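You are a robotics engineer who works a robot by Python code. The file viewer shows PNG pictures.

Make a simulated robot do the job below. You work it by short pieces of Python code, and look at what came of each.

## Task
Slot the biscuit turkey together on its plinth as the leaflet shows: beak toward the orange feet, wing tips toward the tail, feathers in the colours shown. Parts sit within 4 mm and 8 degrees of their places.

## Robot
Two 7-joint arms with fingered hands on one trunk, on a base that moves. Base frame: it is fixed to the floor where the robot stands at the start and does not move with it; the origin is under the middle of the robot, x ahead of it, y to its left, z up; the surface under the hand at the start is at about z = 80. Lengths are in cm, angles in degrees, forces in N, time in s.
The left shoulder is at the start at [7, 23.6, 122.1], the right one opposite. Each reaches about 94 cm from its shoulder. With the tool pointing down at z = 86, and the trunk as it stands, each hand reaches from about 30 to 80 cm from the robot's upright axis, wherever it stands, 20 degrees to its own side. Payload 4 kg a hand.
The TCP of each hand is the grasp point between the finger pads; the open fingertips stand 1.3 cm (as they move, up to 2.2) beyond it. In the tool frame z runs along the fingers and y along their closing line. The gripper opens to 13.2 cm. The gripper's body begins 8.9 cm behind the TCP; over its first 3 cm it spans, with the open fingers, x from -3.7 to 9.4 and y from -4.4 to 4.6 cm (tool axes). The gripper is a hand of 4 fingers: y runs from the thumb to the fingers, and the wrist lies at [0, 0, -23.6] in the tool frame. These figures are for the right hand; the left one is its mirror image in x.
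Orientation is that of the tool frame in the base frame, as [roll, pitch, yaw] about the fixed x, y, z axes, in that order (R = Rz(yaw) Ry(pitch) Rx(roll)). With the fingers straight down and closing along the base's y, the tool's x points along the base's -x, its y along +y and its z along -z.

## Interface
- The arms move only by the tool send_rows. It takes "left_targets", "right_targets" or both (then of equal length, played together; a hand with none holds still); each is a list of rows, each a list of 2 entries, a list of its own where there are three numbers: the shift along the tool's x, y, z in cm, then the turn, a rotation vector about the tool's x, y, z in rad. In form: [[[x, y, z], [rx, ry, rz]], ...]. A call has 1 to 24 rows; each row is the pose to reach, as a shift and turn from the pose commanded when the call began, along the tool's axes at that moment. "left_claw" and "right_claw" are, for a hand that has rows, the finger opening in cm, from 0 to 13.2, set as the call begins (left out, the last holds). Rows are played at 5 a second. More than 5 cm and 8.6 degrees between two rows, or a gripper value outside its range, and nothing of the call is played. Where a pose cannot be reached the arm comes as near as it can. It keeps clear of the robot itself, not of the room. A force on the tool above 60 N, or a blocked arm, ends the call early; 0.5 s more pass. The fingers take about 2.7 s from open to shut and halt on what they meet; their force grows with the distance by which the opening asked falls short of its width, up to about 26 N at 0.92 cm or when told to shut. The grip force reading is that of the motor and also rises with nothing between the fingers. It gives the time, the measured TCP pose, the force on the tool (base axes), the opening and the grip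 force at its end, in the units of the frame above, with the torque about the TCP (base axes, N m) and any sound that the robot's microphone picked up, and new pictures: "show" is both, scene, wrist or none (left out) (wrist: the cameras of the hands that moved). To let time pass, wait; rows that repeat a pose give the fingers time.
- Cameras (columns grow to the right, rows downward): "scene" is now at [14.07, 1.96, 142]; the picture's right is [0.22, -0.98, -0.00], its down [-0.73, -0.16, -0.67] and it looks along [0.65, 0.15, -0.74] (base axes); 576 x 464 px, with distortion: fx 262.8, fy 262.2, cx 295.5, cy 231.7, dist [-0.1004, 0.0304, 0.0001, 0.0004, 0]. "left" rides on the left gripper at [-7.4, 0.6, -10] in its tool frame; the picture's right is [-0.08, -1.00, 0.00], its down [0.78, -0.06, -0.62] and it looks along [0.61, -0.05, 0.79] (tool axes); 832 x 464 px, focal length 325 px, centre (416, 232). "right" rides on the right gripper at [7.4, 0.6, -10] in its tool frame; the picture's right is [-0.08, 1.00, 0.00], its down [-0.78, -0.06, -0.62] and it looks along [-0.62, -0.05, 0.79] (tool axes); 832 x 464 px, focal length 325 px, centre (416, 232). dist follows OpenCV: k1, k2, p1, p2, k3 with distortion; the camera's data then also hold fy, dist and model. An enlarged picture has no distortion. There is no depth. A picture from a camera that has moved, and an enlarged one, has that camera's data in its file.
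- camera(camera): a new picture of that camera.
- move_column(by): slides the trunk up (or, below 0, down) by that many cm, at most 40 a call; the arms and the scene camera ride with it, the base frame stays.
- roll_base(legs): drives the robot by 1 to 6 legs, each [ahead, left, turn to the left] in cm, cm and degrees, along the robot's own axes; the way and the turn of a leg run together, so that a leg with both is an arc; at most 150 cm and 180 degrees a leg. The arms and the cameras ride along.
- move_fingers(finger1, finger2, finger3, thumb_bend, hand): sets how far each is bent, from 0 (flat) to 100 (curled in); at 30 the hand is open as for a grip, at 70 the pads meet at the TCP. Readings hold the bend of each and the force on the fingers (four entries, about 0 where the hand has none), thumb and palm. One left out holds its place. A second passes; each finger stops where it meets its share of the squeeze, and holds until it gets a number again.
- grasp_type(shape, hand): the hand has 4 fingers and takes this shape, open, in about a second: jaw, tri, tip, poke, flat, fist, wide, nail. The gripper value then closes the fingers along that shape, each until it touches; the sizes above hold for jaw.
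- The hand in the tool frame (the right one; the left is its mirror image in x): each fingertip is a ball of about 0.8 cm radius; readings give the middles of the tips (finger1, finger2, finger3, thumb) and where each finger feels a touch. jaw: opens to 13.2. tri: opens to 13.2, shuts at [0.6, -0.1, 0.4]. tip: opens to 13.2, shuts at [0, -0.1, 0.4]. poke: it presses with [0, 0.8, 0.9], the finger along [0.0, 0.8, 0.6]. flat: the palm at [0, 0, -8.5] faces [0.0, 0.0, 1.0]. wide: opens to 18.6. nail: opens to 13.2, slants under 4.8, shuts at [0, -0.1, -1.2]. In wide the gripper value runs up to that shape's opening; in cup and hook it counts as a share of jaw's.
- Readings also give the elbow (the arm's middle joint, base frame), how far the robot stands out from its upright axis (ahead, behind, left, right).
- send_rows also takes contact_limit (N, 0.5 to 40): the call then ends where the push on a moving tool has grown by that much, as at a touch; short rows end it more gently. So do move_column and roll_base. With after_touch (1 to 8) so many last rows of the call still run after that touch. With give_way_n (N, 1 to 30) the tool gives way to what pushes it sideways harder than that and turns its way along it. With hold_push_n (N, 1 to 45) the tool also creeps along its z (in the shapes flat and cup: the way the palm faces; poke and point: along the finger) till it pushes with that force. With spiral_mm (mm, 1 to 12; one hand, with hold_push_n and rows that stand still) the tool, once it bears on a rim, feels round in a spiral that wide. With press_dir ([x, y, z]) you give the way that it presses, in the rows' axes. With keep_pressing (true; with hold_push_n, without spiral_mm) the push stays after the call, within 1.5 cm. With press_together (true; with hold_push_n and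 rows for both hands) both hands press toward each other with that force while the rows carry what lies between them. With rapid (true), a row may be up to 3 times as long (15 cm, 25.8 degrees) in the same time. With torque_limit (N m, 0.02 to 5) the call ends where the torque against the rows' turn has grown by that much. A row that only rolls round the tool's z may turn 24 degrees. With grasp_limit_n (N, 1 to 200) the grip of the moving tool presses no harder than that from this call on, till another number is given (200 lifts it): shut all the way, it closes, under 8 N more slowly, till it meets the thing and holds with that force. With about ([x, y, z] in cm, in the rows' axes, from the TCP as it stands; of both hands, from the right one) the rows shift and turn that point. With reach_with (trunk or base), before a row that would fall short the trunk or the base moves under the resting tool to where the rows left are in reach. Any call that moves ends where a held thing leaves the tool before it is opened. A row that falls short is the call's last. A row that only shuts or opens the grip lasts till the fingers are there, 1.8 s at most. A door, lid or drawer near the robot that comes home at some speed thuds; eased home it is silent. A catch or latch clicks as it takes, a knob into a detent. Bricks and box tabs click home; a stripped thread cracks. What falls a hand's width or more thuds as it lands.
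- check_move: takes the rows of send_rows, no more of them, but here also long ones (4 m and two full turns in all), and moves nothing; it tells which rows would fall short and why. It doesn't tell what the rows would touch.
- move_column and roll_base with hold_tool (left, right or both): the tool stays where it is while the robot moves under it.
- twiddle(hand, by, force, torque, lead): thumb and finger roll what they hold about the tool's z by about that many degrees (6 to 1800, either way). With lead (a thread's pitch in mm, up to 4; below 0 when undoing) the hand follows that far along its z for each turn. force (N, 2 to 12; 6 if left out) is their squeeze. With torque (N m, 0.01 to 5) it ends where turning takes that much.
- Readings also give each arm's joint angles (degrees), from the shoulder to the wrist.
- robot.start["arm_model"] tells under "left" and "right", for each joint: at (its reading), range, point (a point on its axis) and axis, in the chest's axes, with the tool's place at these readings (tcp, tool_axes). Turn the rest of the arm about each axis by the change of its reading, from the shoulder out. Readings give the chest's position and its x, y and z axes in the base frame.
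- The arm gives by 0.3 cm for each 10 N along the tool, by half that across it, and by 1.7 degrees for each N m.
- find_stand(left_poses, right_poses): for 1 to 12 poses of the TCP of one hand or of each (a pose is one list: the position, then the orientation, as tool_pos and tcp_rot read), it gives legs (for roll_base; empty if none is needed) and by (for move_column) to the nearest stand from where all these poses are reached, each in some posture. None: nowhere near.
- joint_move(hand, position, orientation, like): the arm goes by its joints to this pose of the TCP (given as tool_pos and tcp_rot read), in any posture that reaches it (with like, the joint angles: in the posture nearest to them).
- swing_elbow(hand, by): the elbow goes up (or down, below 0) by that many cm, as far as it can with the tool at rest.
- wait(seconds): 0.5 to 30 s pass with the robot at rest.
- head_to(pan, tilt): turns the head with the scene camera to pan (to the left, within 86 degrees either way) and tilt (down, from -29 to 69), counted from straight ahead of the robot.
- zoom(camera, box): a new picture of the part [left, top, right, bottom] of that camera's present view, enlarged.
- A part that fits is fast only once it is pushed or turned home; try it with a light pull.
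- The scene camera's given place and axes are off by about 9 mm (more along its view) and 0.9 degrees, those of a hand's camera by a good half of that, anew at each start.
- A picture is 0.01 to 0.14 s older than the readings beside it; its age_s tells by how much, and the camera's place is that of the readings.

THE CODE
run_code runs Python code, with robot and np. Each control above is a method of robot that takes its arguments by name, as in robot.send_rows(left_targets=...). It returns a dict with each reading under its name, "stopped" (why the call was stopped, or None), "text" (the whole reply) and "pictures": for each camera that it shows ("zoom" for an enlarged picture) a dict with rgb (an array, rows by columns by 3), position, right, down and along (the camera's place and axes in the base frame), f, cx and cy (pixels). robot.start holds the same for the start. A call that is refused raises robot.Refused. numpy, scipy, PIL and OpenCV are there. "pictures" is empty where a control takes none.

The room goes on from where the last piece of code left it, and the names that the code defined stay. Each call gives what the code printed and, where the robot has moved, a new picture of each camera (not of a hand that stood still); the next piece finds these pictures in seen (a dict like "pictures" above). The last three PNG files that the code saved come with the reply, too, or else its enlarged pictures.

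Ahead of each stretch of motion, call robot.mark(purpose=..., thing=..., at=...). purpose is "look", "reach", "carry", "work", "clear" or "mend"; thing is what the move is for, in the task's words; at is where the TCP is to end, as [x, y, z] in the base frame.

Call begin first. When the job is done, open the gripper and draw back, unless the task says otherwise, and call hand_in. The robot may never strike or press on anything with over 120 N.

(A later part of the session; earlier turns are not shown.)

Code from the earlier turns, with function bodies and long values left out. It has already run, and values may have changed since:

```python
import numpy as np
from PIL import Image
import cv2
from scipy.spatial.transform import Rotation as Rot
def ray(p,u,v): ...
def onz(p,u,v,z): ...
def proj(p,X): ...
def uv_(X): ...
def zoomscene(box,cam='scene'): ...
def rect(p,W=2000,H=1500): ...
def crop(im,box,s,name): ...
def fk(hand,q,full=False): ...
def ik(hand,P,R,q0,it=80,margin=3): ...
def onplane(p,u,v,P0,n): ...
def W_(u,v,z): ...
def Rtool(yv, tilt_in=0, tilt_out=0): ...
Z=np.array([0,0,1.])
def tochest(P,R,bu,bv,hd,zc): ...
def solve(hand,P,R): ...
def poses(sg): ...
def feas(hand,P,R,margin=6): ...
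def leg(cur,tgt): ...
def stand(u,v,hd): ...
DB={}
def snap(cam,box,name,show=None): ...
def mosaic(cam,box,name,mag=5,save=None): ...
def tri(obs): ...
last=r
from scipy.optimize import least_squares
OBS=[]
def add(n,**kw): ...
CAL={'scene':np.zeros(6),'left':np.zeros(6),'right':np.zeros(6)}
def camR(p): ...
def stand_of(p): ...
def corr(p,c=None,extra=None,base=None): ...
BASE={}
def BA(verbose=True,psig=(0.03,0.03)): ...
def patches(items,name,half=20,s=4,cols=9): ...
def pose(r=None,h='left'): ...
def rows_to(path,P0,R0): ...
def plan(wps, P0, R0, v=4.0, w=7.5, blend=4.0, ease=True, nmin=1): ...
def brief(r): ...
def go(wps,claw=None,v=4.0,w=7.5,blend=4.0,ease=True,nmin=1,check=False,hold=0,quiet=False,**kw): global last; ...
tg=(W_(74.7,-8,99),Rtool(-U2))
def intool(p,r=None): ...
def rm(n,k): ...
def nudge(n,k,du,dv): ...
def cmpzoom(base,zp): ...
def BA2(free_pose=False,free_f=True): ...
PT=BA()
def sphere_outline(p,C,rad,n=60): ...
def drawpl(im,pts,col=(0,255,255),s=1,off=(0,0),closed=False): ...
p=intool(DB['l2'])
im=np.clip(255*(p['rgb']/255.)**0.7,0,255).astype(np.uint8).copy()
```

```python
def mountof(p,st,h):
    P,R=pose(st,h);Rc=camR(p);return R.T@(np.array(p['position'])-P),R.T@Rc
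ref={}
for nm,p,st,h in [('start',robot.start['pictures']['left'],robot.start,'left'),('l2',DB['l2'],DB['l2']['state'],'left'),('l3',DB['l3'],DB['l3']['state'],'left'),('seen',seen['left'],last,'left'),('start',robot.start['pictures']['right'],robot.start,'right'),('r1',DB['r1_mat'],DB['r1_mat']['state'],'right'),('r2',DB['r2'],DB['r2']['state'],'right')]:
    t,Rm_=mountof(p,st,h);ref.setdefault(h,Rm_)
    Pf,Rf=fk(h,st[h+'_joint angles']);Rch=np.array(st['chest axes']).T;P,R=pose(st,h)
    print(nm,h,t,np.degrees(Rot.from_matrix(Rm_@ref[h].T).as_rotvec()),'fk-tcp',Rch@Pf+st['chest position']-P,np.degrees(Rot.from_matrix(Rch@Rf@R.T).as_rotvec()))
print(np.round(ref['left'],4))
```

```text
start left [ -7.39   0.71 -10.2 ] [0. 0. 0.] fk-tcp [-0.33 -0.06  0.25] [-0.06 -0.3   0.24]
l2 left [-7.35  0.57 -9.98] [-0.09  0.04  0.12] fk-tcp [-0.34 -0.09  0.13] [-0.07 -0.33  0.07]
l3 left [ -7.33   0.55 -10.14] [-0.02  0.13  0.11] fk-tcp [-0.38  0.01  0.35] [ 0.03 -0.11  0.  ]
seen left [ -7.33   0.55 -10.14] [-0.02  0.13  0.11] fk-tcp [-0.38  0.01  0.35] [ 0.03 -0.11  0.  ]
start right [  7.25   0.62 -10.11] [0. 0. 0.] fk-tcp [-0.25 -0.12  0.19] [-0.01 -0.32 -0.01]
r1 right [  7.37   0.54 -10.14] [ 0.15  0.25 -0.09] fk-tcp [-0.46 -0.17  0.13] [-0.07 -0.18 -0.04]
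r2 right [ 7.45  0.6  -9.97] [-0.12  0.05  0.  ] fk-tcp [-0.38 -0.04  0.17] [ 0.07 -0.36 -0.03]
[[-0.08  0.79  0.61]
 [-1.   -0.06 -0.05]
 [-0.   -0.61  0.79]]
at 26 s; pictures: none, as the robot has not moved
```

```python
TIPOBS=[('l3',np.array([[-2.3,2.47,0.5],[0,2.47,0.5],[2.3,2.47,0.5],[0,-2.72,0.35]]),np.array([(1092,528),(1106,713),(1116,858),(1552,742)]),6.)]
MOUNT_T=np.array([-7.37,0.6,-10.08]);MOUNT_R=ref['left']
def toolcam(p,c=None):
    c=CAL['left'] if c is None else c
    q=dict(p);o=MOUNT_T+MOUNT_R@c[:3];R=MOUNT_R@Rot.from_rotvec(np.radians(c[3:])).as_matrix()
    q.update(position=o,right=R[:,0],down=R[:,1],along=R[:,2]);return q
def BA(verbose=True,psig=(0.07,0.08)):
    names=sorted({o[0] for o in OBS if sum(a[0]==o[0] for a in OBS)>1});ob=[o for o in OBS if o[0] in names];views=sorted({o[1] for o in ob})
    grp={v:(DB[v]['cam'],tuple(np.round(DB[v]['position'],2))) for v in views};gs=sorted(set(grp.values()))
    X0=np.array([tri([(corr(DB[o[1]]),o[2],o[3]) for o in ob if o[0]==n])[0] for n in names])
    cams=['scene','left','right'];ng=len(gs)
    byv={v:(np.array([names.index(o[0]) for o in ob if o[1]==v]),np.array([o[2:] for o in ob if o[1]==v])) for v in views}
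    def res(x):
        c=x[:18].reshape(3,6);ex=x[18:18+6*ng].reshape(ng,6);X=x[18+6*ng:].reshape(-1,3);out=[]
        for v in views:
            p=corr(DB[v],c[cams.index(DB[v]['cam'])],ex[gs.index(grp[v])]);i,uv=byv[v]
            e=(proj(p,X[i])-uv).ravel();out.append(e/np.sqrt(1+np.abs(e)/2))
        for v,T,uv,sg in TIPOBS: out.append((proj(toolcam(DB[v],c[1]),T)-uv).ravel()/sg)
        pri=(c/np.array([[.6,.6,1.2,.6,.6,.6],[.35,.35,.6,.35,.35,.35],[.35,.35,.6,.35,.35,.35]])).ravel()
        return np.r_[np.concatenate(out),pri,(ex/np.array([psig[0]]*3+[psig[1]]*3)).ravel()]
    x0=np.r_[np.concatenate([CAL[c] for c in cams]),np.zeros(6*ng),X0.ravel()]
    s=least_squares(res,x0)
    for i,c in enumerate(cams): CAL[c]=s.x[6*i:6*i+6]
    ex=s.x[18:18+6*ng].reshape(ng,6)
    for v in views: DB[v]['extra']=ex[gs.index(grp[v])]
    X=s.x[18+6*ng:].reshape(-1,3);PT=dict(zip(names,X))
    cov=np.linalg.inv(s.jac.T@s.jac);sd=np.sqrt(np.diag(cov))
    if verbose:
        print(s.cost)
        for i,c in enumerate(cams): print(c,CAL[c],sd[6*i:6*i+6])
        for n in names:
            e=[np.linalg.norm(proj(corr(DB[o[1]]),PT[n])[0]-o[2:]) for o in ob if o[0]==n]
            k=18+6*ng+3*names.index(n)
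            print(n,uv_(PT[n]),sd[k:k+3],np.round(e,1))
    return PT
BASE.clear();rm('s2L','l3');rm('s1L','l3')
PT=BA()
def rectify(p,O,ex,ez,xr,zr,s=60):
    xs=np.arange(xr[0],xr[1],1/s);zs=np.arange(zr[1],zr[0],-1/s);XX,ZZ=np.meshgrid(xs,zs)
    q=proj(p,O+XX.reshape(-1,1)*ex+ZZ.reshape(-1,1)*ez).astype(np.float32)
    im=cv2.remap(p['rgb'],q[:,0].reshape(XX.shape),q[:,1].reshape(XX.shape),cv2.INTER_CUBIC)
    return np.clip(255*(im/255.)**0.75,0,255).astype(np.uint8)
def grid(im,xr,zr,s,step=1):
    im=im.copy();ov=im.copy()
    for x in np.arange(np.ceil(xr[0]),xr[1],step):
        u=int(round((x-xr[0])*s));cv2.line(ov,(u,0),(u,im.shape[0]),(255,255,255),1);cv2.putText(im,'%g'%x,(u+2,12),0,0.4,(0,255,255),1)
    for z_ in np.arange(np.ceil(zr[0]),zr[1],step):
        v=int(round((zr[1]-z_)*s));cv2.line(ov,(0,v),(im.shape[1],v),(255,255,255),1);cv2.putText(im,'%g'%z_,(2,v-2),0,0.4,(0,255,255),1)
    return cv2.addWeighted(im,0.75,ov,0.25,0)
```

```text
18.977795424038185
scene [ 0.    0.42 -2.06 -0.48 -0.57  0.49] [0.23 0.29 0.31 0.21 0.18 0.2 ]
left [ 0.13 -0.37  0.66  0.38  0.15  0.29] [0.05 0.05 0.12 0.17 0.19 0.19]
right [ 0.05  0.2  -0.43 -0.08 -0.02  0.13] [0.11 0.17 0.15 0.24 0.2  0.2 ]
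G1 [ 66.35 -12.88  90.45] [0.1  0.09 0.24] [0.7 0.3 1.5]
G2 [ 65.41 -43.17  90.68] [0.2  0.22 0.24] [0.7 0.5]
R1 [ 66.14 -20.48  90.51] [0.11 0.12 0.22] [1.4 0.5 0.3]
R2 [ 65.97 -28.13  90.41] [0.12 0.15 0.21] [0.6 0.3 0.2]
Y1 [66.57 -5.34 90.48] [0.07 0.08 0.21] [1.1 1.  2.3 0.1]
Y2 [ 65.83 -35.7   90.36] [0.17 0.19 0.23] [0.1 0.1]
hb [ 82.53 -37.14  89.48] [0.26 0.19 0.29] [0.8 1. ]
lBL [81.93 24.   82.26] [0.21 0.23 0.41] [0.1 0.1]
lBR [81.87 23.32 82.24] [0.21 0.23 0.4 ] [0.1 0.1]
lFL [71.96 25.5  82.3 ] [0.14 0.19 0.36] [0.1 0.  0.2 0.1]
lFR [71.85 24.79 82.3 ] [0.18 0.21 0.39] [0.1 0.1]
mBL [87.42  0.   81.03] [0.22 0.14 0.37] [0.1 0.1]
mBR [ 86.01 -49.73  81.13] [0.34 0.27 0.37] [0. 0.]
r1L [57.81 -1.49 85.88] [0.1  0.1  0.26] [0.7 1.  0.2 0.3]
r1R [ 57.47 -13.66  85.91] [0.09 0.12 0.23] [0.4 1.5 0.3 0.8 0. ]
r2L [ 57.37 -16.45  85.93] [0.1  0.13 0.23] [0.8 1.  0.1]
r2R [ 57.04 -28.61  85.93] [0.11 0.17 0.22] [0.4 0.9 0.2 0.2]
rBL [81.14 18.88 82.29] [0.2  0.2  0.39] [0.2 0.2]
rBR [81.11 18.2  82.24] [0.19 0.19 0.39] [0.  0.1]
rFL [71.21 20.41 82.26] [0.13 0.16 0.34] [0.1 0.1 0.4 0.2]
rFR [71.09 19.69 82.27] [0.17 0.18 0.38] [0.4 0.5]
s1L [74.95 -2.12 87.06] [0.13 0.1  0.3 ] [1.3 0.2 1.2]
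s1R [ 74.63 -13.97  87.17] [0.14 0.1  0.28] [0.3 0.3 1.2]
s2L [ 74.44 -17.13  87.24] [0.16 0.12 0.29] [1.6 1.5]
s2R [ 74.16 -28.89  87.23] [0.19 0.15 0.28] [1.1 1. ]
w1 [ 73.72 -41.9   87.01] [0.18 0.21 0.23] [0.1 1.  0.8]
w2 [ 56.74 -41.37  87.15] [0.15 0.23 0.2 ] [0.1 0.3 0.1]
at 26 s; pictures: none, as the robot has not moved
```

```python
th2=np.radians(17.9);U2=np.array([np.cos(th2),np.sin(th2),0]);V2=np.array([-np.sin(th2),np.cos(th2),0])
def m_(X): return np.array([X@U2,X@V2,X[2]])
def M_(u,v,z): return u*U2+v*V2+np.array([0,0,z])
for n in PT: print(n,m_(PT[n]),end='; ')
def faces(u,vc,hw,zr,views,name,s=55):
    ims=[grid(rectify(corr(DB[k]),M_(u,vc,0),-V2,Z,(-hw,hw),zr,s),(-hw,hw),zr,s) for k in views]
    Image.fromarray(np.hstack(ims)).save(name)
faces(74.95,-5.95,7,(80,88.5),['s2_mat','r1_mat'],'a.png')
faces(83.0,-6.5,7.5,(80,94),['s2_mat','r1_mat'],'b.png')
faces(57.83,-5.95,7,(80,88.5),['s2_mat','s1_mat'],'c.png')
```

```text
G1 [ 66.69 -11.03  90.45]; G2 [ 66.59 -41.32  90.68]; R1 [ 66.68 -18.63  90.51]; R2 [ 66.73 -26.28  90.41]; Y1 [66.69 -3.48 90.48]; Y2 [ 66.81 -33.85  90.36]; hb [ 83.53 -34.83  89.48]; lBL [81.22 26.28 82.26]; lBR [81.18 25.6  82.24]; lFL [71.22 27.49 82.3 ]; lFR [71.13 26.79 82.3 ]; mBL [87.38  2.44 81.03]; mBR [ 87.37 -47.31  81.13]; r1L [57.83  0.13 85.88]; r1R [ 57.83 -12.05  85.91]; r2L [ 57.81 -14.84  85.93]; r2R [ 57.82 -27.    85.93]; rBL [80.58 21.14 82.29]; rBR [80.57 20.46 82.24]; rFL [70.61 22.39 82.26]; rFR [70.51 21.66 82.27]; s1L [74.98 -0.03 87.06]; s1R [ 74.99 -11.88  87.17]; s2L [ 74.88 -15.05  87.24]; s2R [ 74.93 -26.81  87.23]; w1 [ 74.86 -39.83  87.01]; w2 [ 57.87 -39.77  87.15];
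at 26 s; pictures: a.png, b.png, c.png
```

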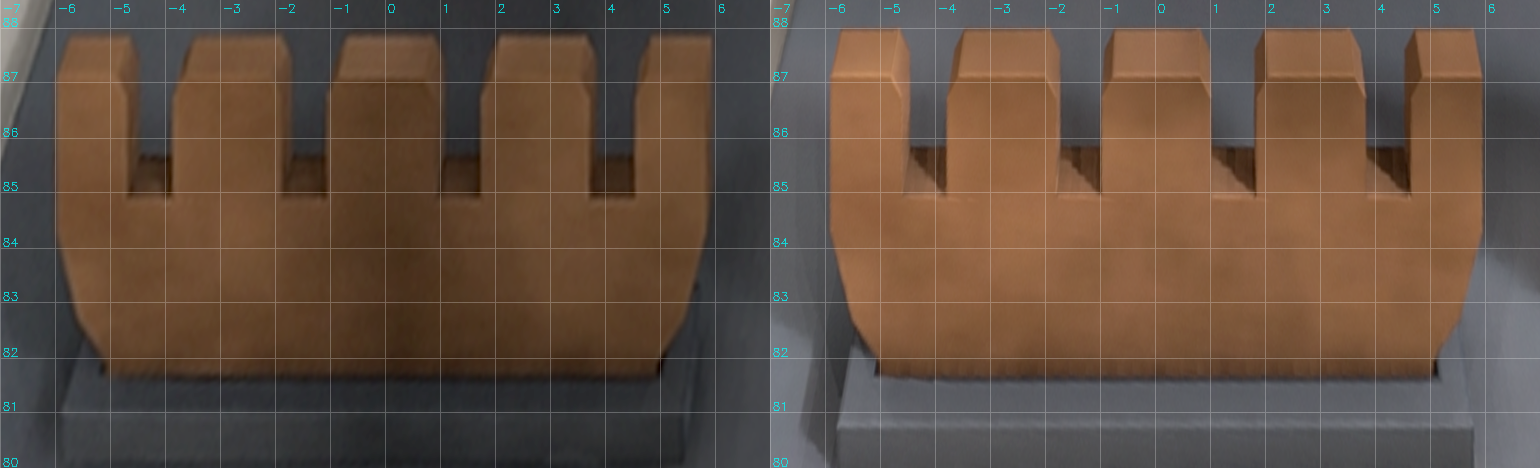

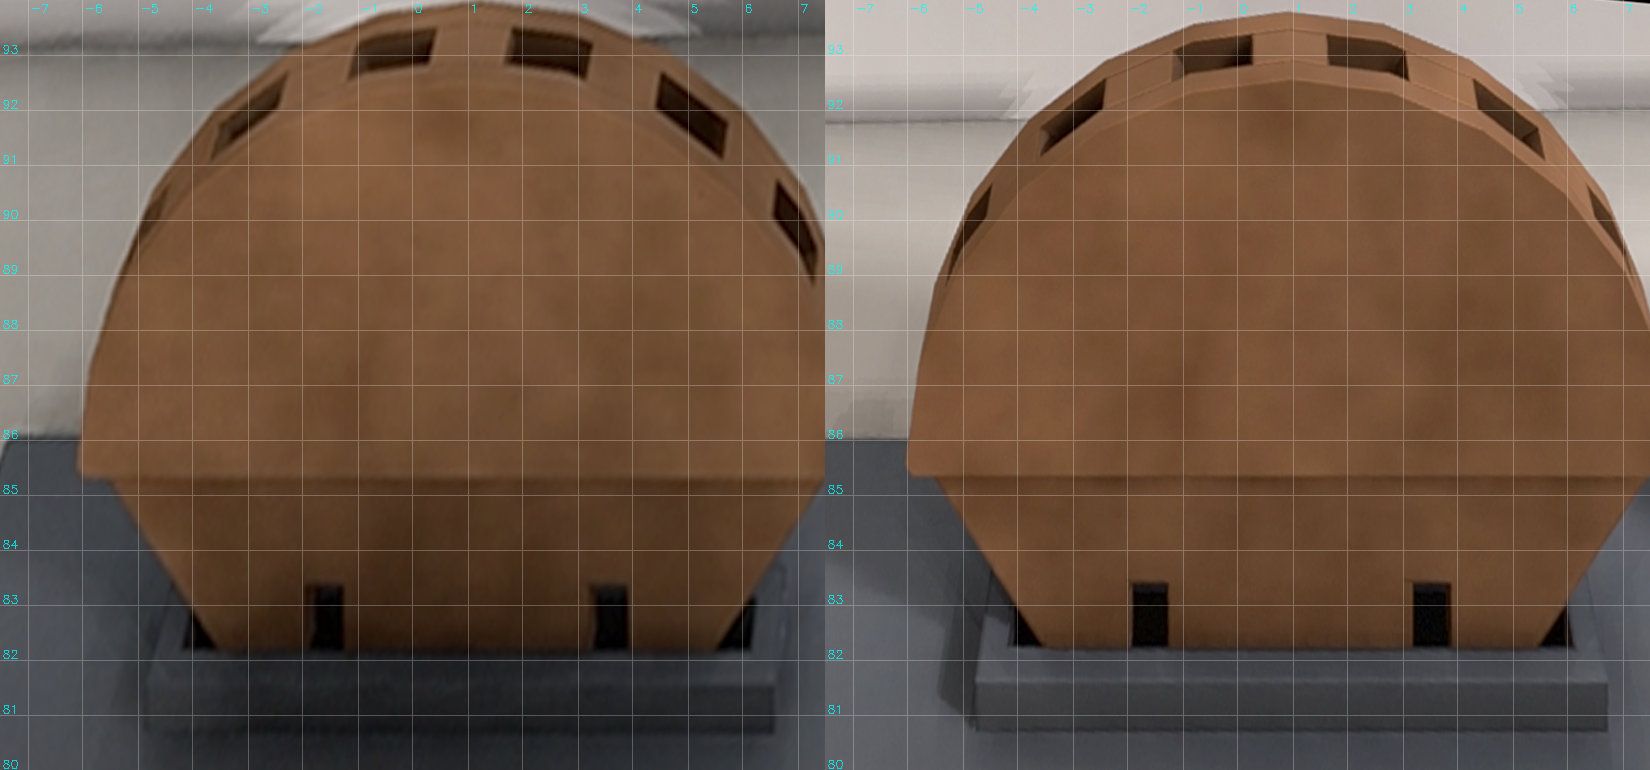

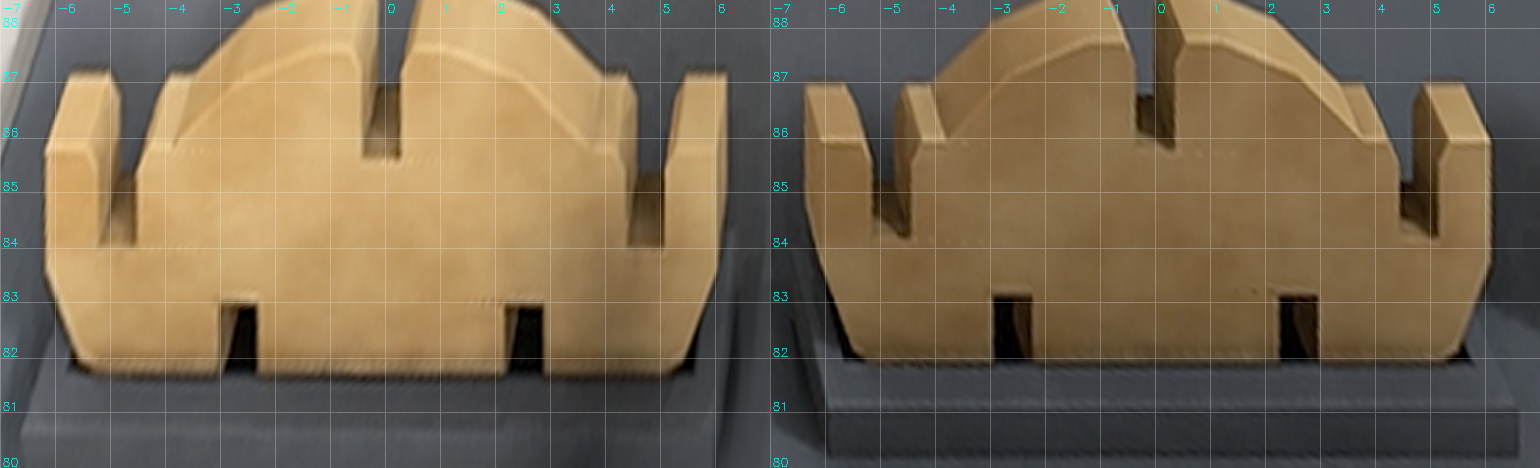

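```python
def meas(r=None):
    r=last if r is None else r
    P,R=pose(r)
    return P,R
CMD=[tg[0]+0.3*(pose()[0]-tg[0]),tg[1].copy()]
LOG=[]
def go(wps,claw=None,v=4.0,w=7.5,blend=4.0,ease=True,nmin=1,check=False,hold=0,quiet=False,gain=0.0,path=None,**kw):
    global last
    P0,R0=CMD
    if path is None: path=plan(wps,P0,R0,v,w,blend,ease,nmin)
    path=path+path[-1:]*hold
    rows=rows_to(path,P0,R0)
    if check:
        if len(rows)>24: rows=rows[1::2]+rows[-1:]
        print(len(rows),robot.check_move(left_targets=rows)['text'].split('left fingertips')[0]);return
    if claw is not None: kw['left_claw']=claw
    while rows:
        n=len(rows) if len(rows)<=24 else min(24,(len(rows)+1)//2)
        r=robot.send_rows(left_targets=rows[:n],**kw);last=r
        P,R=pose()
        if r['stopped'] or 'out of reach' in r['text'] or 'hold_push_n' in kw or 'give_way_n' in kw:
            CMD[:]=[P,R];break
        CMD[:]=[path[n-1][0].copy(),path[n-1][1].copy()];path=path[n:];rows=rows_to(path,*CMD)
    tgt=wps[-1] if wps else CMD
    LOG.append((r['t'],CMD[0].copy(),CMD[1].copy(),P,R))
    if not quiet:
        brief(r);print(' M',m_(P),' err',m_(P-tgt[0]),np.degrees(Rot.from_matrix(tgt[1].T@R).as_rotvec()))
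    return r
def grip(claw,n=1,**kw):
    return go([],path=[(CMD[0].copy(),CMD[1].copy())]*n,claw=claw,**kw)
def mark(p,t,at): robot.mark(purpose=p,thing=t,at=[round(float(a),1) for a in at])
Rpick=Rtool(-U2)
g=(M_(75.27,-5.95,85.7),Rpick)
mark('reach','side plate',g[0])
r=go([(M_(75.27,-5.95,92),Rpick),g],claw=2.6,v=3.5)
```

```text
t 27.9 stop None P [73.26 17.26 85.76] uv [74.82 -8.18 85.76] rot [-180.0, 0.0, -72.0] F [0.4, -0.2, -1.5] T [0.02, 0.0, -0.02] w 2.53 gf 0.0 ff [0.0, 0.0, 0.0, 0.0, 0.1, 0.1] 
 q [97.2, 47.3, -125.3, 90.2, -59.8, 4.5, -27.7] chest z 129.83 ["left joints allow a turn about the tool's z of: [150.0, -210.0]"]
 M [75.02 -6.09 85.76]  err [-0.25 -0.14  0.06] [ 0.  -0.  -0.1]
at 28 s; pictures: scene, left
```

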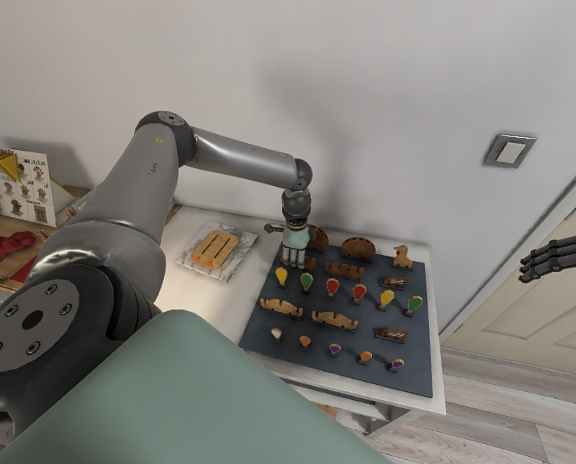

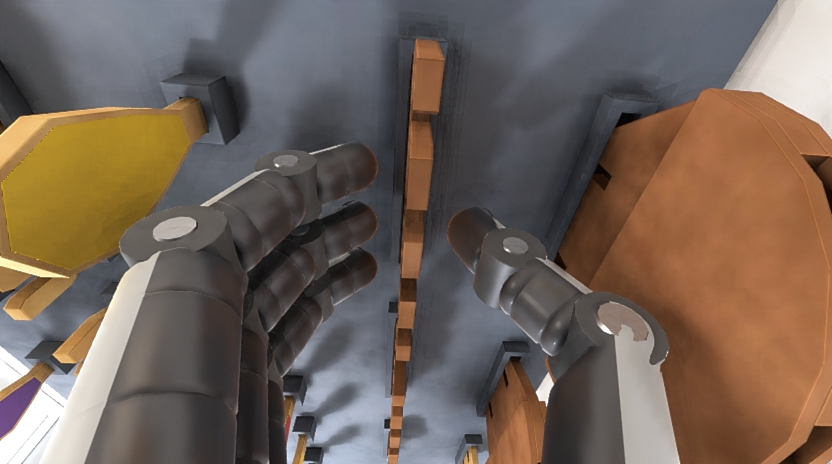

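```python
m=mosaic('left',[0,0,832,400],'l4',2.8)
r=grip(0,n=1,grasp_limit_n=18)
print(r['left_fingertips'],r['left_bend']);print([l for l in r['text'].split('\n') if 'touch' in l])
```

```text
t 29.6 stop None P [73.23 17.26 85.77] uv [74.79 -8.17 85.77] rot [-180.0, 0.0, -72.0] F [-0.4, 0.4, -0.4] T [0.0, 0.0, -0.02] w 0.39 gf 18.2 ff [5.4, 5.4, 5.5, 0.0, 15.6, 0.1] 
 q [97.2, 47.3, -125.3, 90.2, -59.8, 4.5, -27.7] chest z 129.83 ["left joints allow a turn about the tool's z of: [150.0, -210.0]"]
 M [74.99 -6.08 85.77]  err [-0.28 -0.13  0.07] [ 0.  -0.  -0.1]
[[-2.24, 0.88, 0.56], [0.0, 0.88, 0.55], [2.34, 0.82, 0.53], [-0.01, -1.05, 0.33]] [70.0, 70.0, 70.0, 68.0]
['left_touch: [[-2.32, 0.24, 0.44], [0.04, 0.21, 0.54], [2.25, 0.19, 0.47], [-0.01, -0.4, 0.31]]']
at 30 s; pictures: scene, left, 118_zoom.png, 119_zoom.png, 120_zoom.png
```

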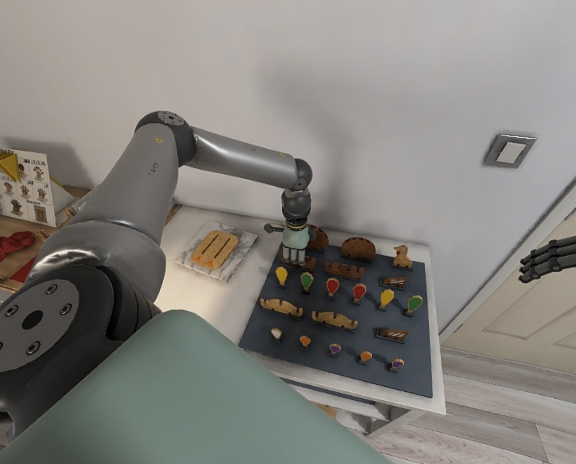

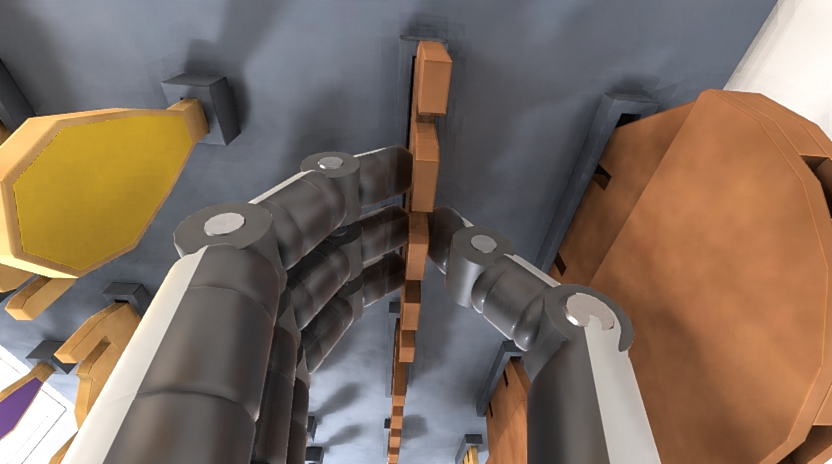

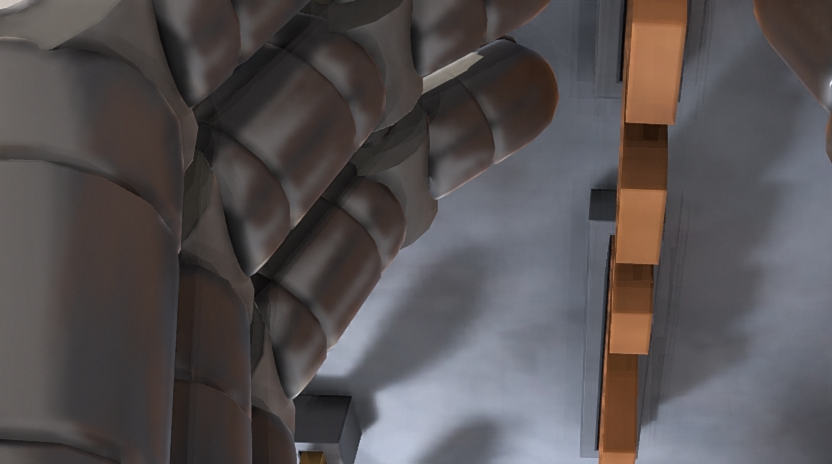

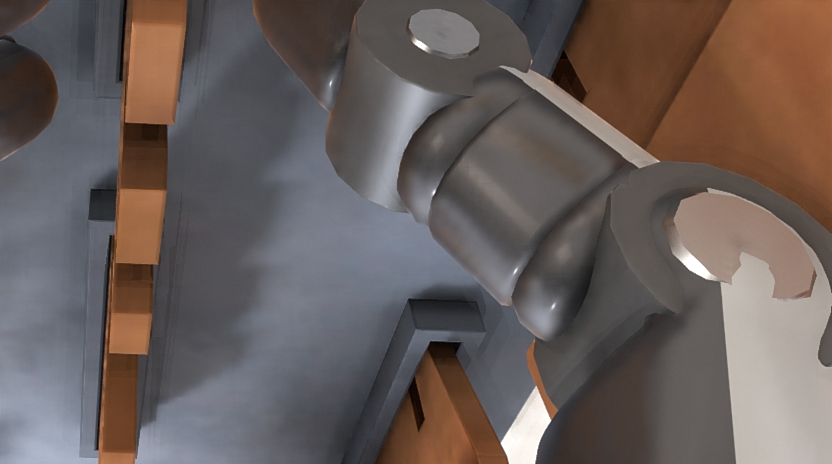

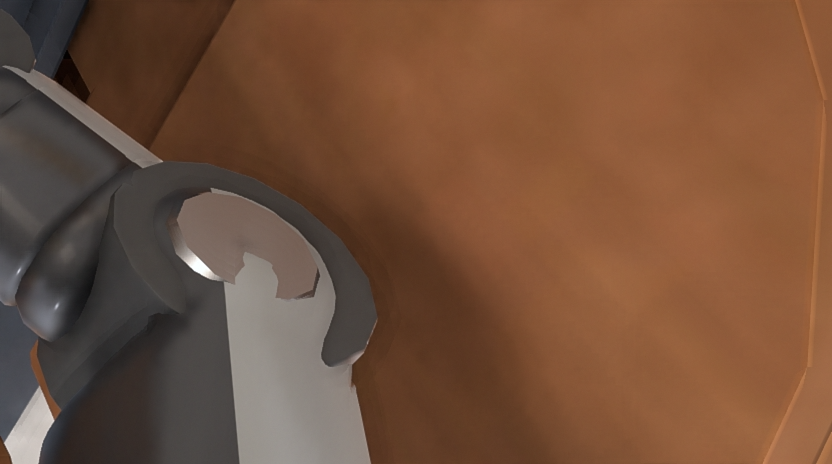

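```python
def blank(): Image.fromarray(np.zeros((8,8,3),np.uint8)).save('z.png')
pa=np.radians(11.0);A=np.array([np.cos(pa),np.sin(pa),0]);B=np.array([-np.sin(pa),np.cos(pa),0])
C0=M_(75.88,23.98,0)
def T_(a,b,z): return C0+a*A+b*B+z*Z
Rp=Rtool(-B,0,5)
hv=(T_(0,2.58,89.2),Rp)
wps=[(M_(75.27,-5.95,93),Rpick),(M_(75.5,12,96),Rtool(-B*0.8-U2*0.55,0,3)),(T_(0,2.58,94),Rp),hv]
go(wps,check=True)
mark('carry','side plate',hv[0])
r=go(wps,v=3.5)
print(r['left_fingertips'],r['left_touch'])
```

```text
16 every row is in reach

t 33.3 stop None P [64.2  48.78 89.31] uv [76.8  24.55 89.31] rot [-175.1, -0.1, 11.1] F [0.2, -0.6, -0.9] T [-0.02, 0.0, 0.0] w 0.41 gf 18.2 ff [5.5, 5.1, 5.4, 0.2, 15.9, 0.0] 
 q [102.7, 75.3, -126.1, 72.8, -68.6, 5.0, 11.1] chest z 129.94 ["left joints allow a turn about the tool's z of: [180.0, -160.0]"]
 M [76.09 26.69 89.31]  err [-0.1   0.15  0.11] [-0.1   0.09 -0.11]
[[-2.24, 0.88, 0.56], [0.0, 0.88, 0.55], [2.34, 0.82, 0.53], [0.04, -1.06, 0.3]] [[-2.33, 0.17, 0.38], [-0.05, 0.19, 0.4], [2.32, 0.32, 0.45], [0.07, -0.48, 0.34]]
at 33 s; pictures: scene, left
```

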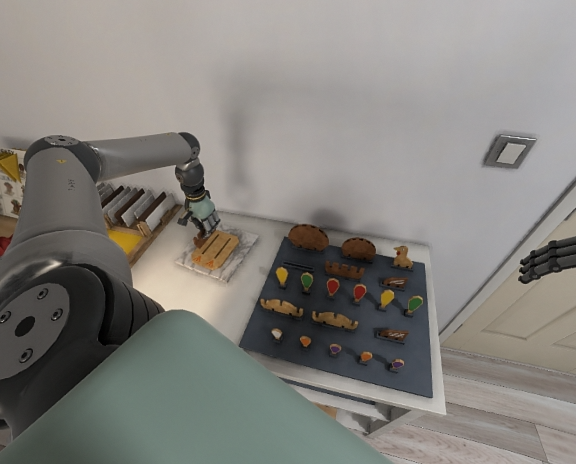

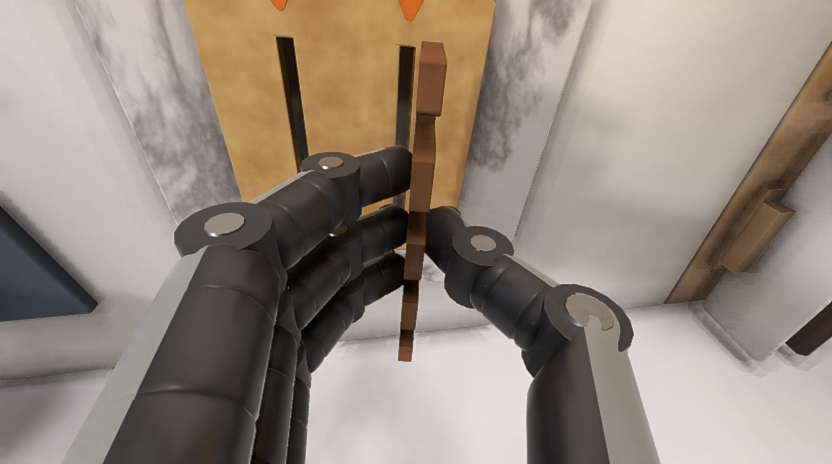

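```python
m=mosaic('left',[150,0,600,380],'l5',3.6,0.9)
p=mosaic('scene',[168,200,264,277],'s5',6,2)
```

```text
at 33 s; pictures: l5.png, s5.png
```

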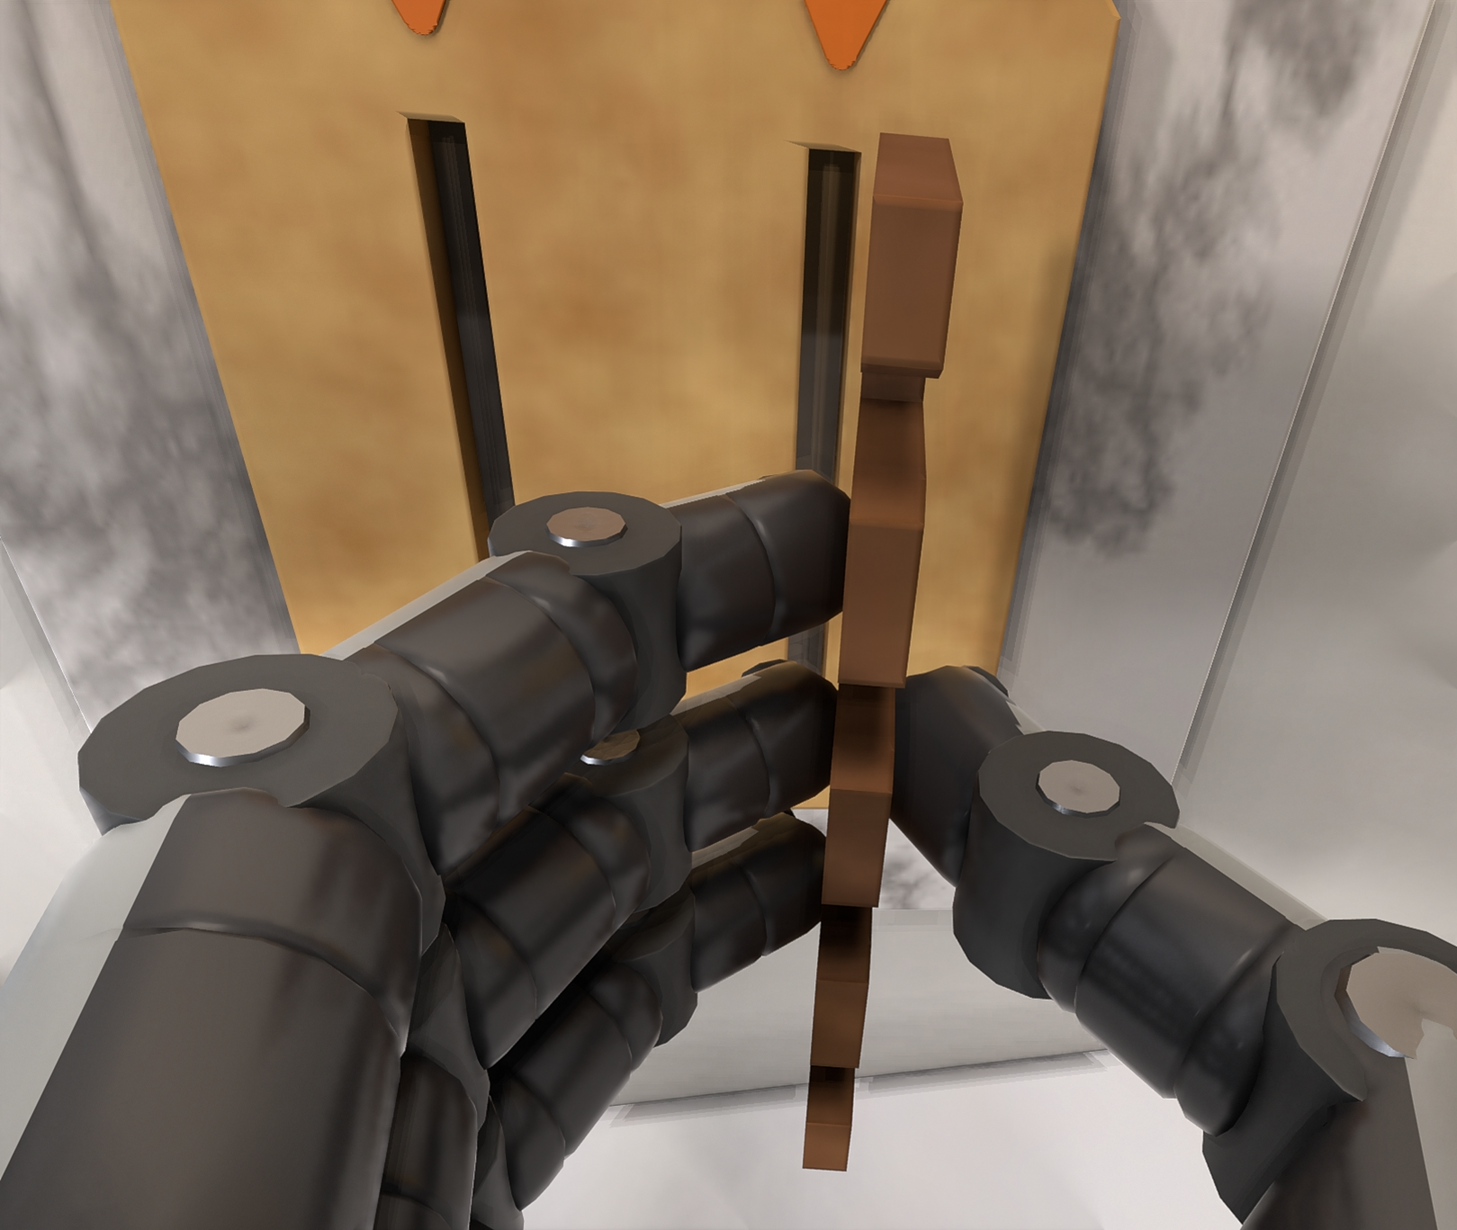

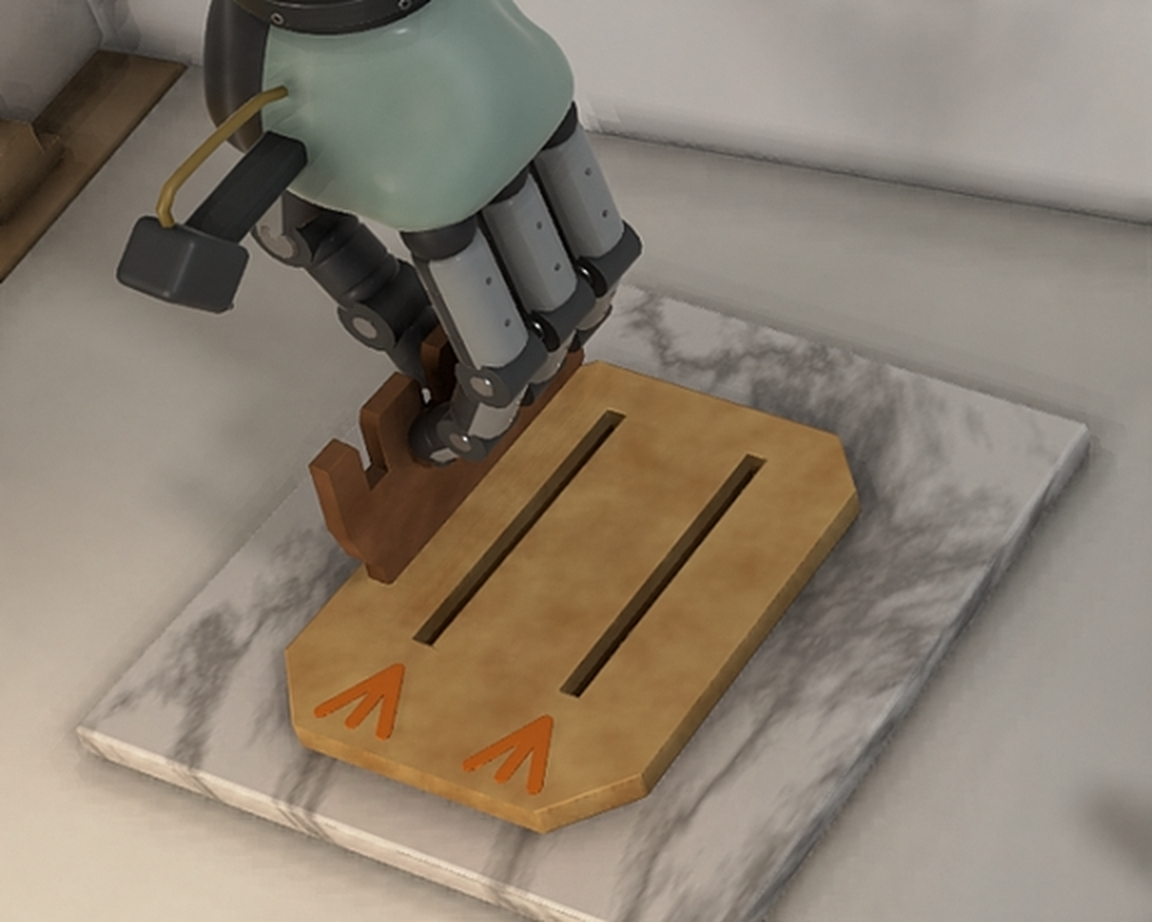

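```python
lib=r'''
from scipy.ndimage import map_coordinates
def RV(d): return Rot.from_rotvec(np.radians(d)).as_matrix()
def sym(half): # half: list (x>=0,z) from bottom to top, counter-clockwise
    h=[tuple(p) for p in half];m=[(-x,z) for x,z in h[::-1] if abs(x)>1e-9];return np.array(h+m,float)
class Mesh:
    def __init__(s): s.V=[];s.E=[];s.pr=[]
    def prism(s,poly,y0,y1,Rl=np.eye(3),cross=25,faces=(1,1),skip=()):
        poly=np.array(poly,float);n=len(poly);b=len(s.V)
        for y in (y0,y1): s.V+= list(np.c_[poly[:,0],np.full(n,y),poly[:,1]]@Rl.T)
        for i in range(n):
            if i in skip: continue
            j=(i+1)%n
            if faces[0]: s.E.append((b+i,b+j))
            if faces[1]: s.E.append((b+n+i,b+n+j))
        s.pr.append((poly,y0,y1,Rl,b,cross))
    def line(s,pts,closed=False):
        b=len(s.V);s.V+=list(np.array(pts,float));n=len(pts)
        for i in range(n if closed else n-1): s.E.append((b+i,b+(i+1)%n))
    def done(s):
        s.V=np.array(s.V);return s
    def edges(s):
        E=list(s.E)
        for poly,y0,y1,Rl,b,cross in s.pr:
            n=len(poly);d=np.roll(poly,-1,0)-poly;a=np.arctan2(d[:,1],d[:,0]);t=np.abs((a-np.roll(a,1)+np.pi)%(2*np.pi)-np.pi)
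            E+=[(b+i,b+n+i) for i in range(n) if np.degrees(t[i])>cross]
        return np.array(E)
    def rasters(s):
        if not hasattr(s,'ras'):
            s.ras=[]
            for poly,y0,y1,Rl,b,_ in s.pr:
                lo=poly.min(0)-.2;hi=poly.max(0)+.2;k=50;im=np.zeros((int((hi[1]-lo[1])*k)+2,int((hi[0]-lo[0])*k)+2),np.uint8)
                cv2.fillPoly(im,[np.round((poly-lo)*k*8).astype(np.int32)],1,cv2.LINE_8,3);im=cv2.erode(im,np.ones((3,3),np.uint8))
                s.ras.append((im,lo,hi,k,min(y0,y1)+.012,max(y0,y1)-.012,Rl))
        return s.ras
def occluded(X,o,occ):
    hid=np.zeros(len(X),bool)
    for mesh,R,t in occ:
        for im,lo,hi,k,y0,y1,Rl in mesh.rasters():
            Rr=R@Rl;a=(X-t)@Rr;c=(o-t)@Rr;d=c-a;L=np.linalg.norm(d,axis=1);d=d/L[:,None];d[np.abs(d)<1e-9]=1e-9
            t0=(np.array([lo[0],y0,lo[1]])-a)/d;t1=(np.array([hi[0],y1,hi[1]])-a)/d
            ta=np.maximum(np.minimum(t0,t1).max(1),0.02);tb=np.minimum(np.maximum(t0,t1).min(1),L)
            i=np.where((tb>ta)&~hid)[0]
            if not len(i): continue
            ns=int(min(120,max(6,(tb[i]-ta[i]).max()/0.08)))
            tt=ta[i,None]+(tb[i]-ta[i])[:,None]*np.linspace(0,1,ns)
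            px=np.clip(np.round((a[i,0,None]+d[i,0,None]*tt-lo[0])*k).astype(int),0,im.shape[1]-1);pz=np.clip(np.round((a[i,2,None]+d[i,2,None]*tt-lo[1])*k).astype(int),0,im.shape[0]-1)
            hid[i]|=im[pz,px].any(1)
    return hid
def samples(p,mesh,R,t,occ,step=7):
    E=mesh.edges();Vw=mesh.V@R.T+t;dep=(Vw-p['position'])@p['along'];uv=proj(p,Vw)
    I=[];J=[];Sx=[]
    for i,j in E:
        if dep[i]<1 or dep[j]<1: continue
        l=np.linalg.norm(uv[j]-uv[i])
        if l<5 or l>5000: continue
        n=max(1,min(int(l/step),25));m=min(0.45,3.0/l);s_=m+(1-2*m)*(np.arange(n)+.5)/n
        I+=[i]*n;J+=[j]*n;Sx+=list(s_)
    I=np.array(I,int);J=np.array(J,int);Sx=np.array(Sx)
    if not len(I): return I,J,Sx,np.zeros((0,2)),np.zeros((0,2))
    X=Vw[I]+(Vw[J]-Vw[I])*Sx[:,None];q=proj(p,X);h,w=p['rgb'].shape[:2]
    ok=(q[:,0]>6)&(q[:,0]<w-7)&(q[:,1]>6)&(q[:,1]<h-7)
    ok[ok]=~occluded(X[ok],np.array(p['position']),occ)
    T=uv[J]-uv[I];T/=np.linalg.norm(T,axis=1)[:,None]
    return I[ok],J[ok],Sx[ok],q[ok],T[ok]
_pre={}
def prep(name):
    if name not in _pre:
        im=DB[name]['rgb'].astype(np.float32);g=cv2.GaussianBlur(255*(im/255)**0.6,(0,0),0.9)
        b=cv2.GaussianBlur(im,(0,0),1.5);warm=((b[...,0]-b[...,2])>0.33*b[...,0])&(b[...,0]>28)
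        _pre[name]=(g,cv2.dilate(warm.astype(np.uint8),np.ones((5,5),np.uint8))>0)
        while len(_pre)>25: _pre.pop(next(iter(_pre)))
    return _pre[name]
def search(name,q,T,w,thr=2.0):
    g,warm=prep(name);N=np.c_[-T[:,1],T[:,0]];ds=np.arange(-w-1,w+1.01,0.5);prof=0
    for k in (-2,0,2):
        P=q[:,None]+N[:,None]*ds[None,:,None]+T[:,None]*k
        prof=prof+cv2.remap(g,P[...,0].astype(np.float32),P[...,1].astype(np.float32),cv2.INTER_LINEAR,borderMode=cv2.BORDER_REPLICATE)/3
    G=np.linalg.norm(prof[:,2:]-prof[:,:-2],axis=2)/np.sqrt(3);d=ds[1:-1]
    pk=(G[:,1:-1]>=G[:,2:])&(G[:,1:-1]>G[:,:-2])&(G[:,1:-1]>thr)
    sc=np.where(pk,np.sqrt(G[:,1:-1])*np.exp(-d[1:-1]**2/(2*(0.55*w)**2)),0);k=sc.argmax(1)+1;ii=np.arange(len(q))
    a,b,c=G[ii,k-1],G[ii,k],G[ii,k+1];off=d[k]+0.25*(a-c)/np.minimum(a-2*b+c,-1e-6)
    qq=q+N*off[:,None];ok=sc.max(1)>0
    xi=np.clip(np.round(qq).astype(int),0,[g.shape[1]-1,g.shape[0]-1]);ok&=warm[xi[:,1],xi[:,0]]
    if 'mask' in DB[name]: ok&=~DB[name]['mask'][xi[:,1],xi[:,0]]
    return qq,N,ok,np.minimum(1,b/7)
def overlay(name,p,objs,fn,s=1.0,box=None,occ=None,cols=None):
    im=np.clip(255*(DB[name]['rgb']/255.)**0.7,0,255).astype(np.uint8)
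    if box is None: box=[0,0,im.shape[1],im.shape[0]]
    box=[int(max(0,box[0])),int(max(0,box[1])),int(min(im.shape[1],box[2])),int(min(im.shape[0],box[3]))]
    im=cv2.resize(im[box[1]:box[3],box[0]:box[2]],None,fx=s,fy=s,interpolation=cv2.INTER_CUBIC)
    occ=objs if occ is None else occ
    for n,(m,R,t) in enumerate(objs):
        I,J,Sx,q,T=samples(p,m,R,t,occ,step=5/s)
        col=[(0,255,255),(0,255,0),(255,0,255)][0 if cols is None else cols[n]]
        for a,tt in zip(q,T):
            c=(a-box[:2]+.5)*s-.5;cv2.line(im,tuple(np.round((c-tt*1.2)*16).astype(int)),tuple(np.round((c+tt*1.2)*16).astype(int)),col,1,cv2.LINE_AA,4)
    if fn: Image.fromarray(im).save(fn)
    return im
'''
exec(lib)
SH={}
def mk_side(s):
    m=Mesh();p=s['pitch'];w=s['sw']/2;top=s['top'];d=top-s['sd'];cx,cz=s['chx'],s['chz']
    h=[(s['x0'],0),(s['x1'],s['z1']),(s['x2'],s['z2']),(s['hw'],s['z3']),(s['hw'],top)]
    for c in (1.5*p,0.5*p): h+=[(c+w+cx,top),(c+w,top-cz),(c+w,d),(c-w,d),(c-w,top-cz),(c-w-cx,top)]
    m.prism(sym(h),-s['t']/2,s['t']/2);return m.done()
SH['side']=dict(pitch=2.8,sw=0.8,top=6.2,sd=2.2,chx=.2,chz=.35,x0=4.9,x1=5.0,z1=.9,x2=5.5,z2=1.7,hw=5.92,z3=3.4,t=0.6)
RZ=np.array([[1,0,0],[0,0,1],[0,-1,0.]]) # prism (x,y,z)->(a, b=z, up=-y)
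def mk_plinth(s):
    m=Mesh();f,k,w,c=s['front'],s['back'],s['hw'],s['ch']
    m.prism([(f,-w+c),(f+c,-w),(k-c,-w),(k,-w+c),(k,w-c),(k-c,w),(f+c,w),(f,w-c)],0,s['h'],RZ)
    for sg in (-1,1):
        b=sg*s['sp'];L=s['sl']
        for e in (-1,1):
            m.line([(-L,b+e*s['w0'],0),(L,b+e*s['w0'],0)])
            m.line([(e*L,b-s['w1'],0),(e*L,b+s['w1'],0)])
            m.line([(s['fa'],b+e*s['fb'],0.02),(s['fa2'],b+e*s['fb2'],0.02)])
    return m.done()
SH['plinth']=dict(front=-8.7,back=7.0,hw=6.1,ch=1.8,h=1.0,sp=2.58,sl=5.04,w0=0.36,w1=0.34,fa=-6.2,fb=.3,fa2=-8,fb2=1.25)
MK=dict(side=mk_side,plinth=mk_plinth)
RT=np.stack([A,B,Z],1)
ims=[grid(rectify(corr(DB[k]),C0+Z*82.27,-B,A,(-7.5,7.5),(-10,8.5),50),(-7.5,7.5),(-10,8.5),50) for k in ['s1_pl','l5']]
Image.fromarray(np.hstack(ims)).save('a.png')
```

```text
at 33 s; pictures: a.png
```

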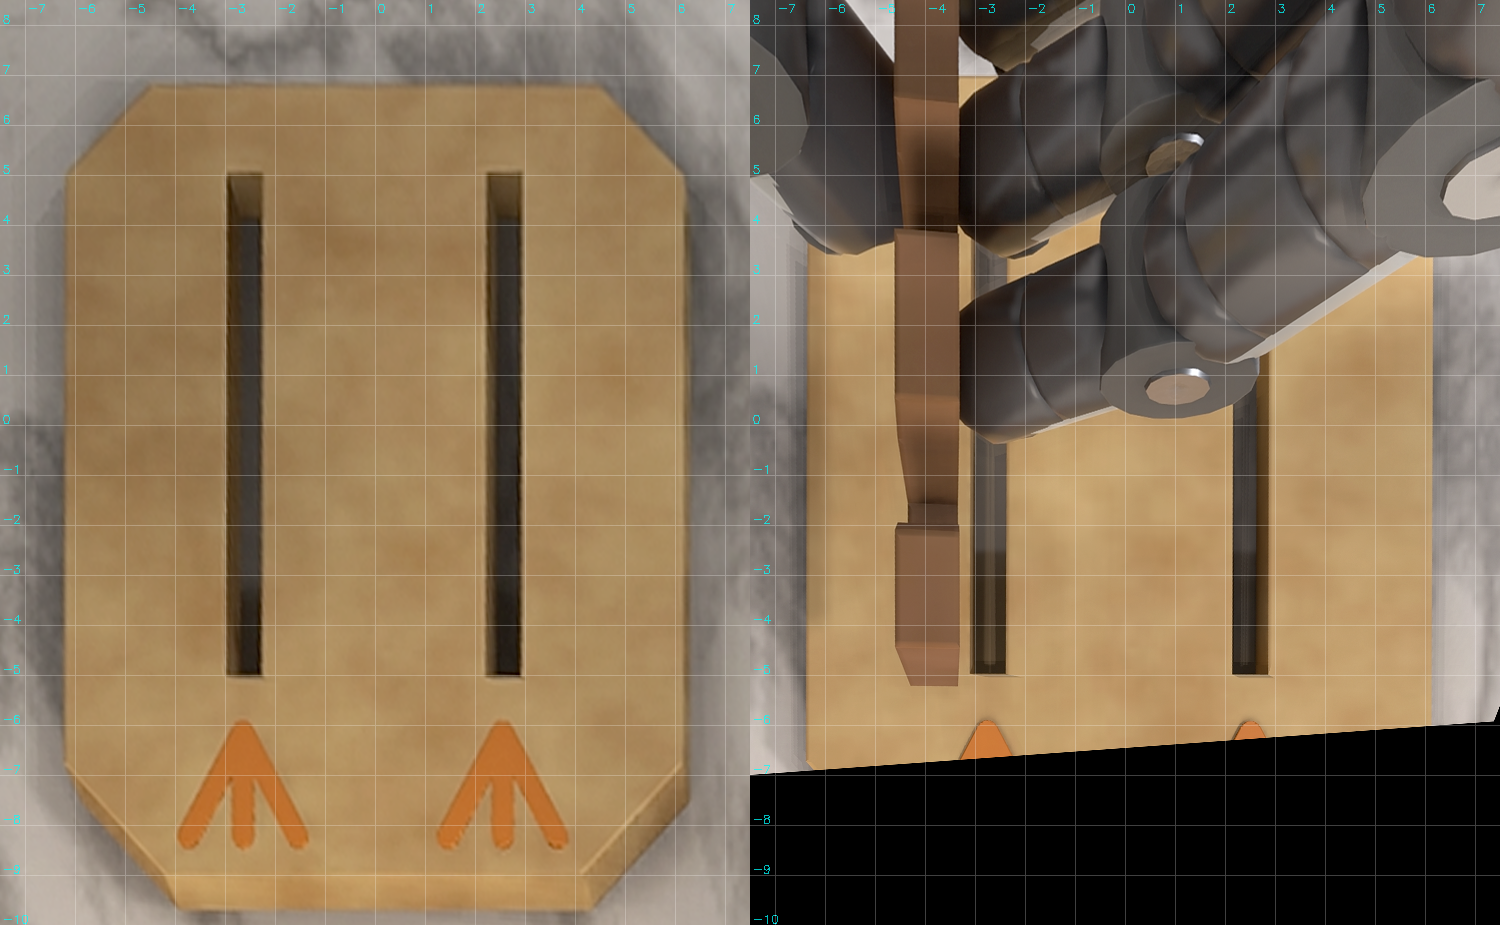

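```python
def faces2(items,name,s=55):
    ims=[]
    for u,vc,hw,zr,k in items: ims.append(grid(rectify(corr(DB[k]),M_(u,vc,0),-V2,Z,(-hw,hw),zr,s),(-hw,hw),zr,s))
    H=max(i.shape[0] for i in ims);ims=[np.pad(i,((H-i.shape[0],0),(0,0),(0,0))) for i in ims]
    Image.fromarray(np.hstack(ims)).save(name)
faces2([(66.69,-3.48,2.6,(80,92),'s1_mat'),(66.69,-11.03,2.6,(80,92),'r1_mat'),(67.3,-3.48,2.6,(80,92),'l4'),(49.9,-7.5,2.6,(80,92),'s1_mat'),(50.5,-7.5,2.6,(80,92),'l3')],'a.png')
faces2([(83.0,-7.45,7.5,(80,94),'r1_mat'),(83.0,-23.6,7,(80,94),'r1_mat')],'b.png')
faces2([(83.5,-37.5,4.5,(80,92),'s2_mat'),(74.9,-36.5,4.5,(80,92),'s2_mat'),(57.87,-36.5,4.5,(80,92),'s1_mat')],'c.png')
```

```text
at 33 s; pictures: a.png, b.png, c.png
```

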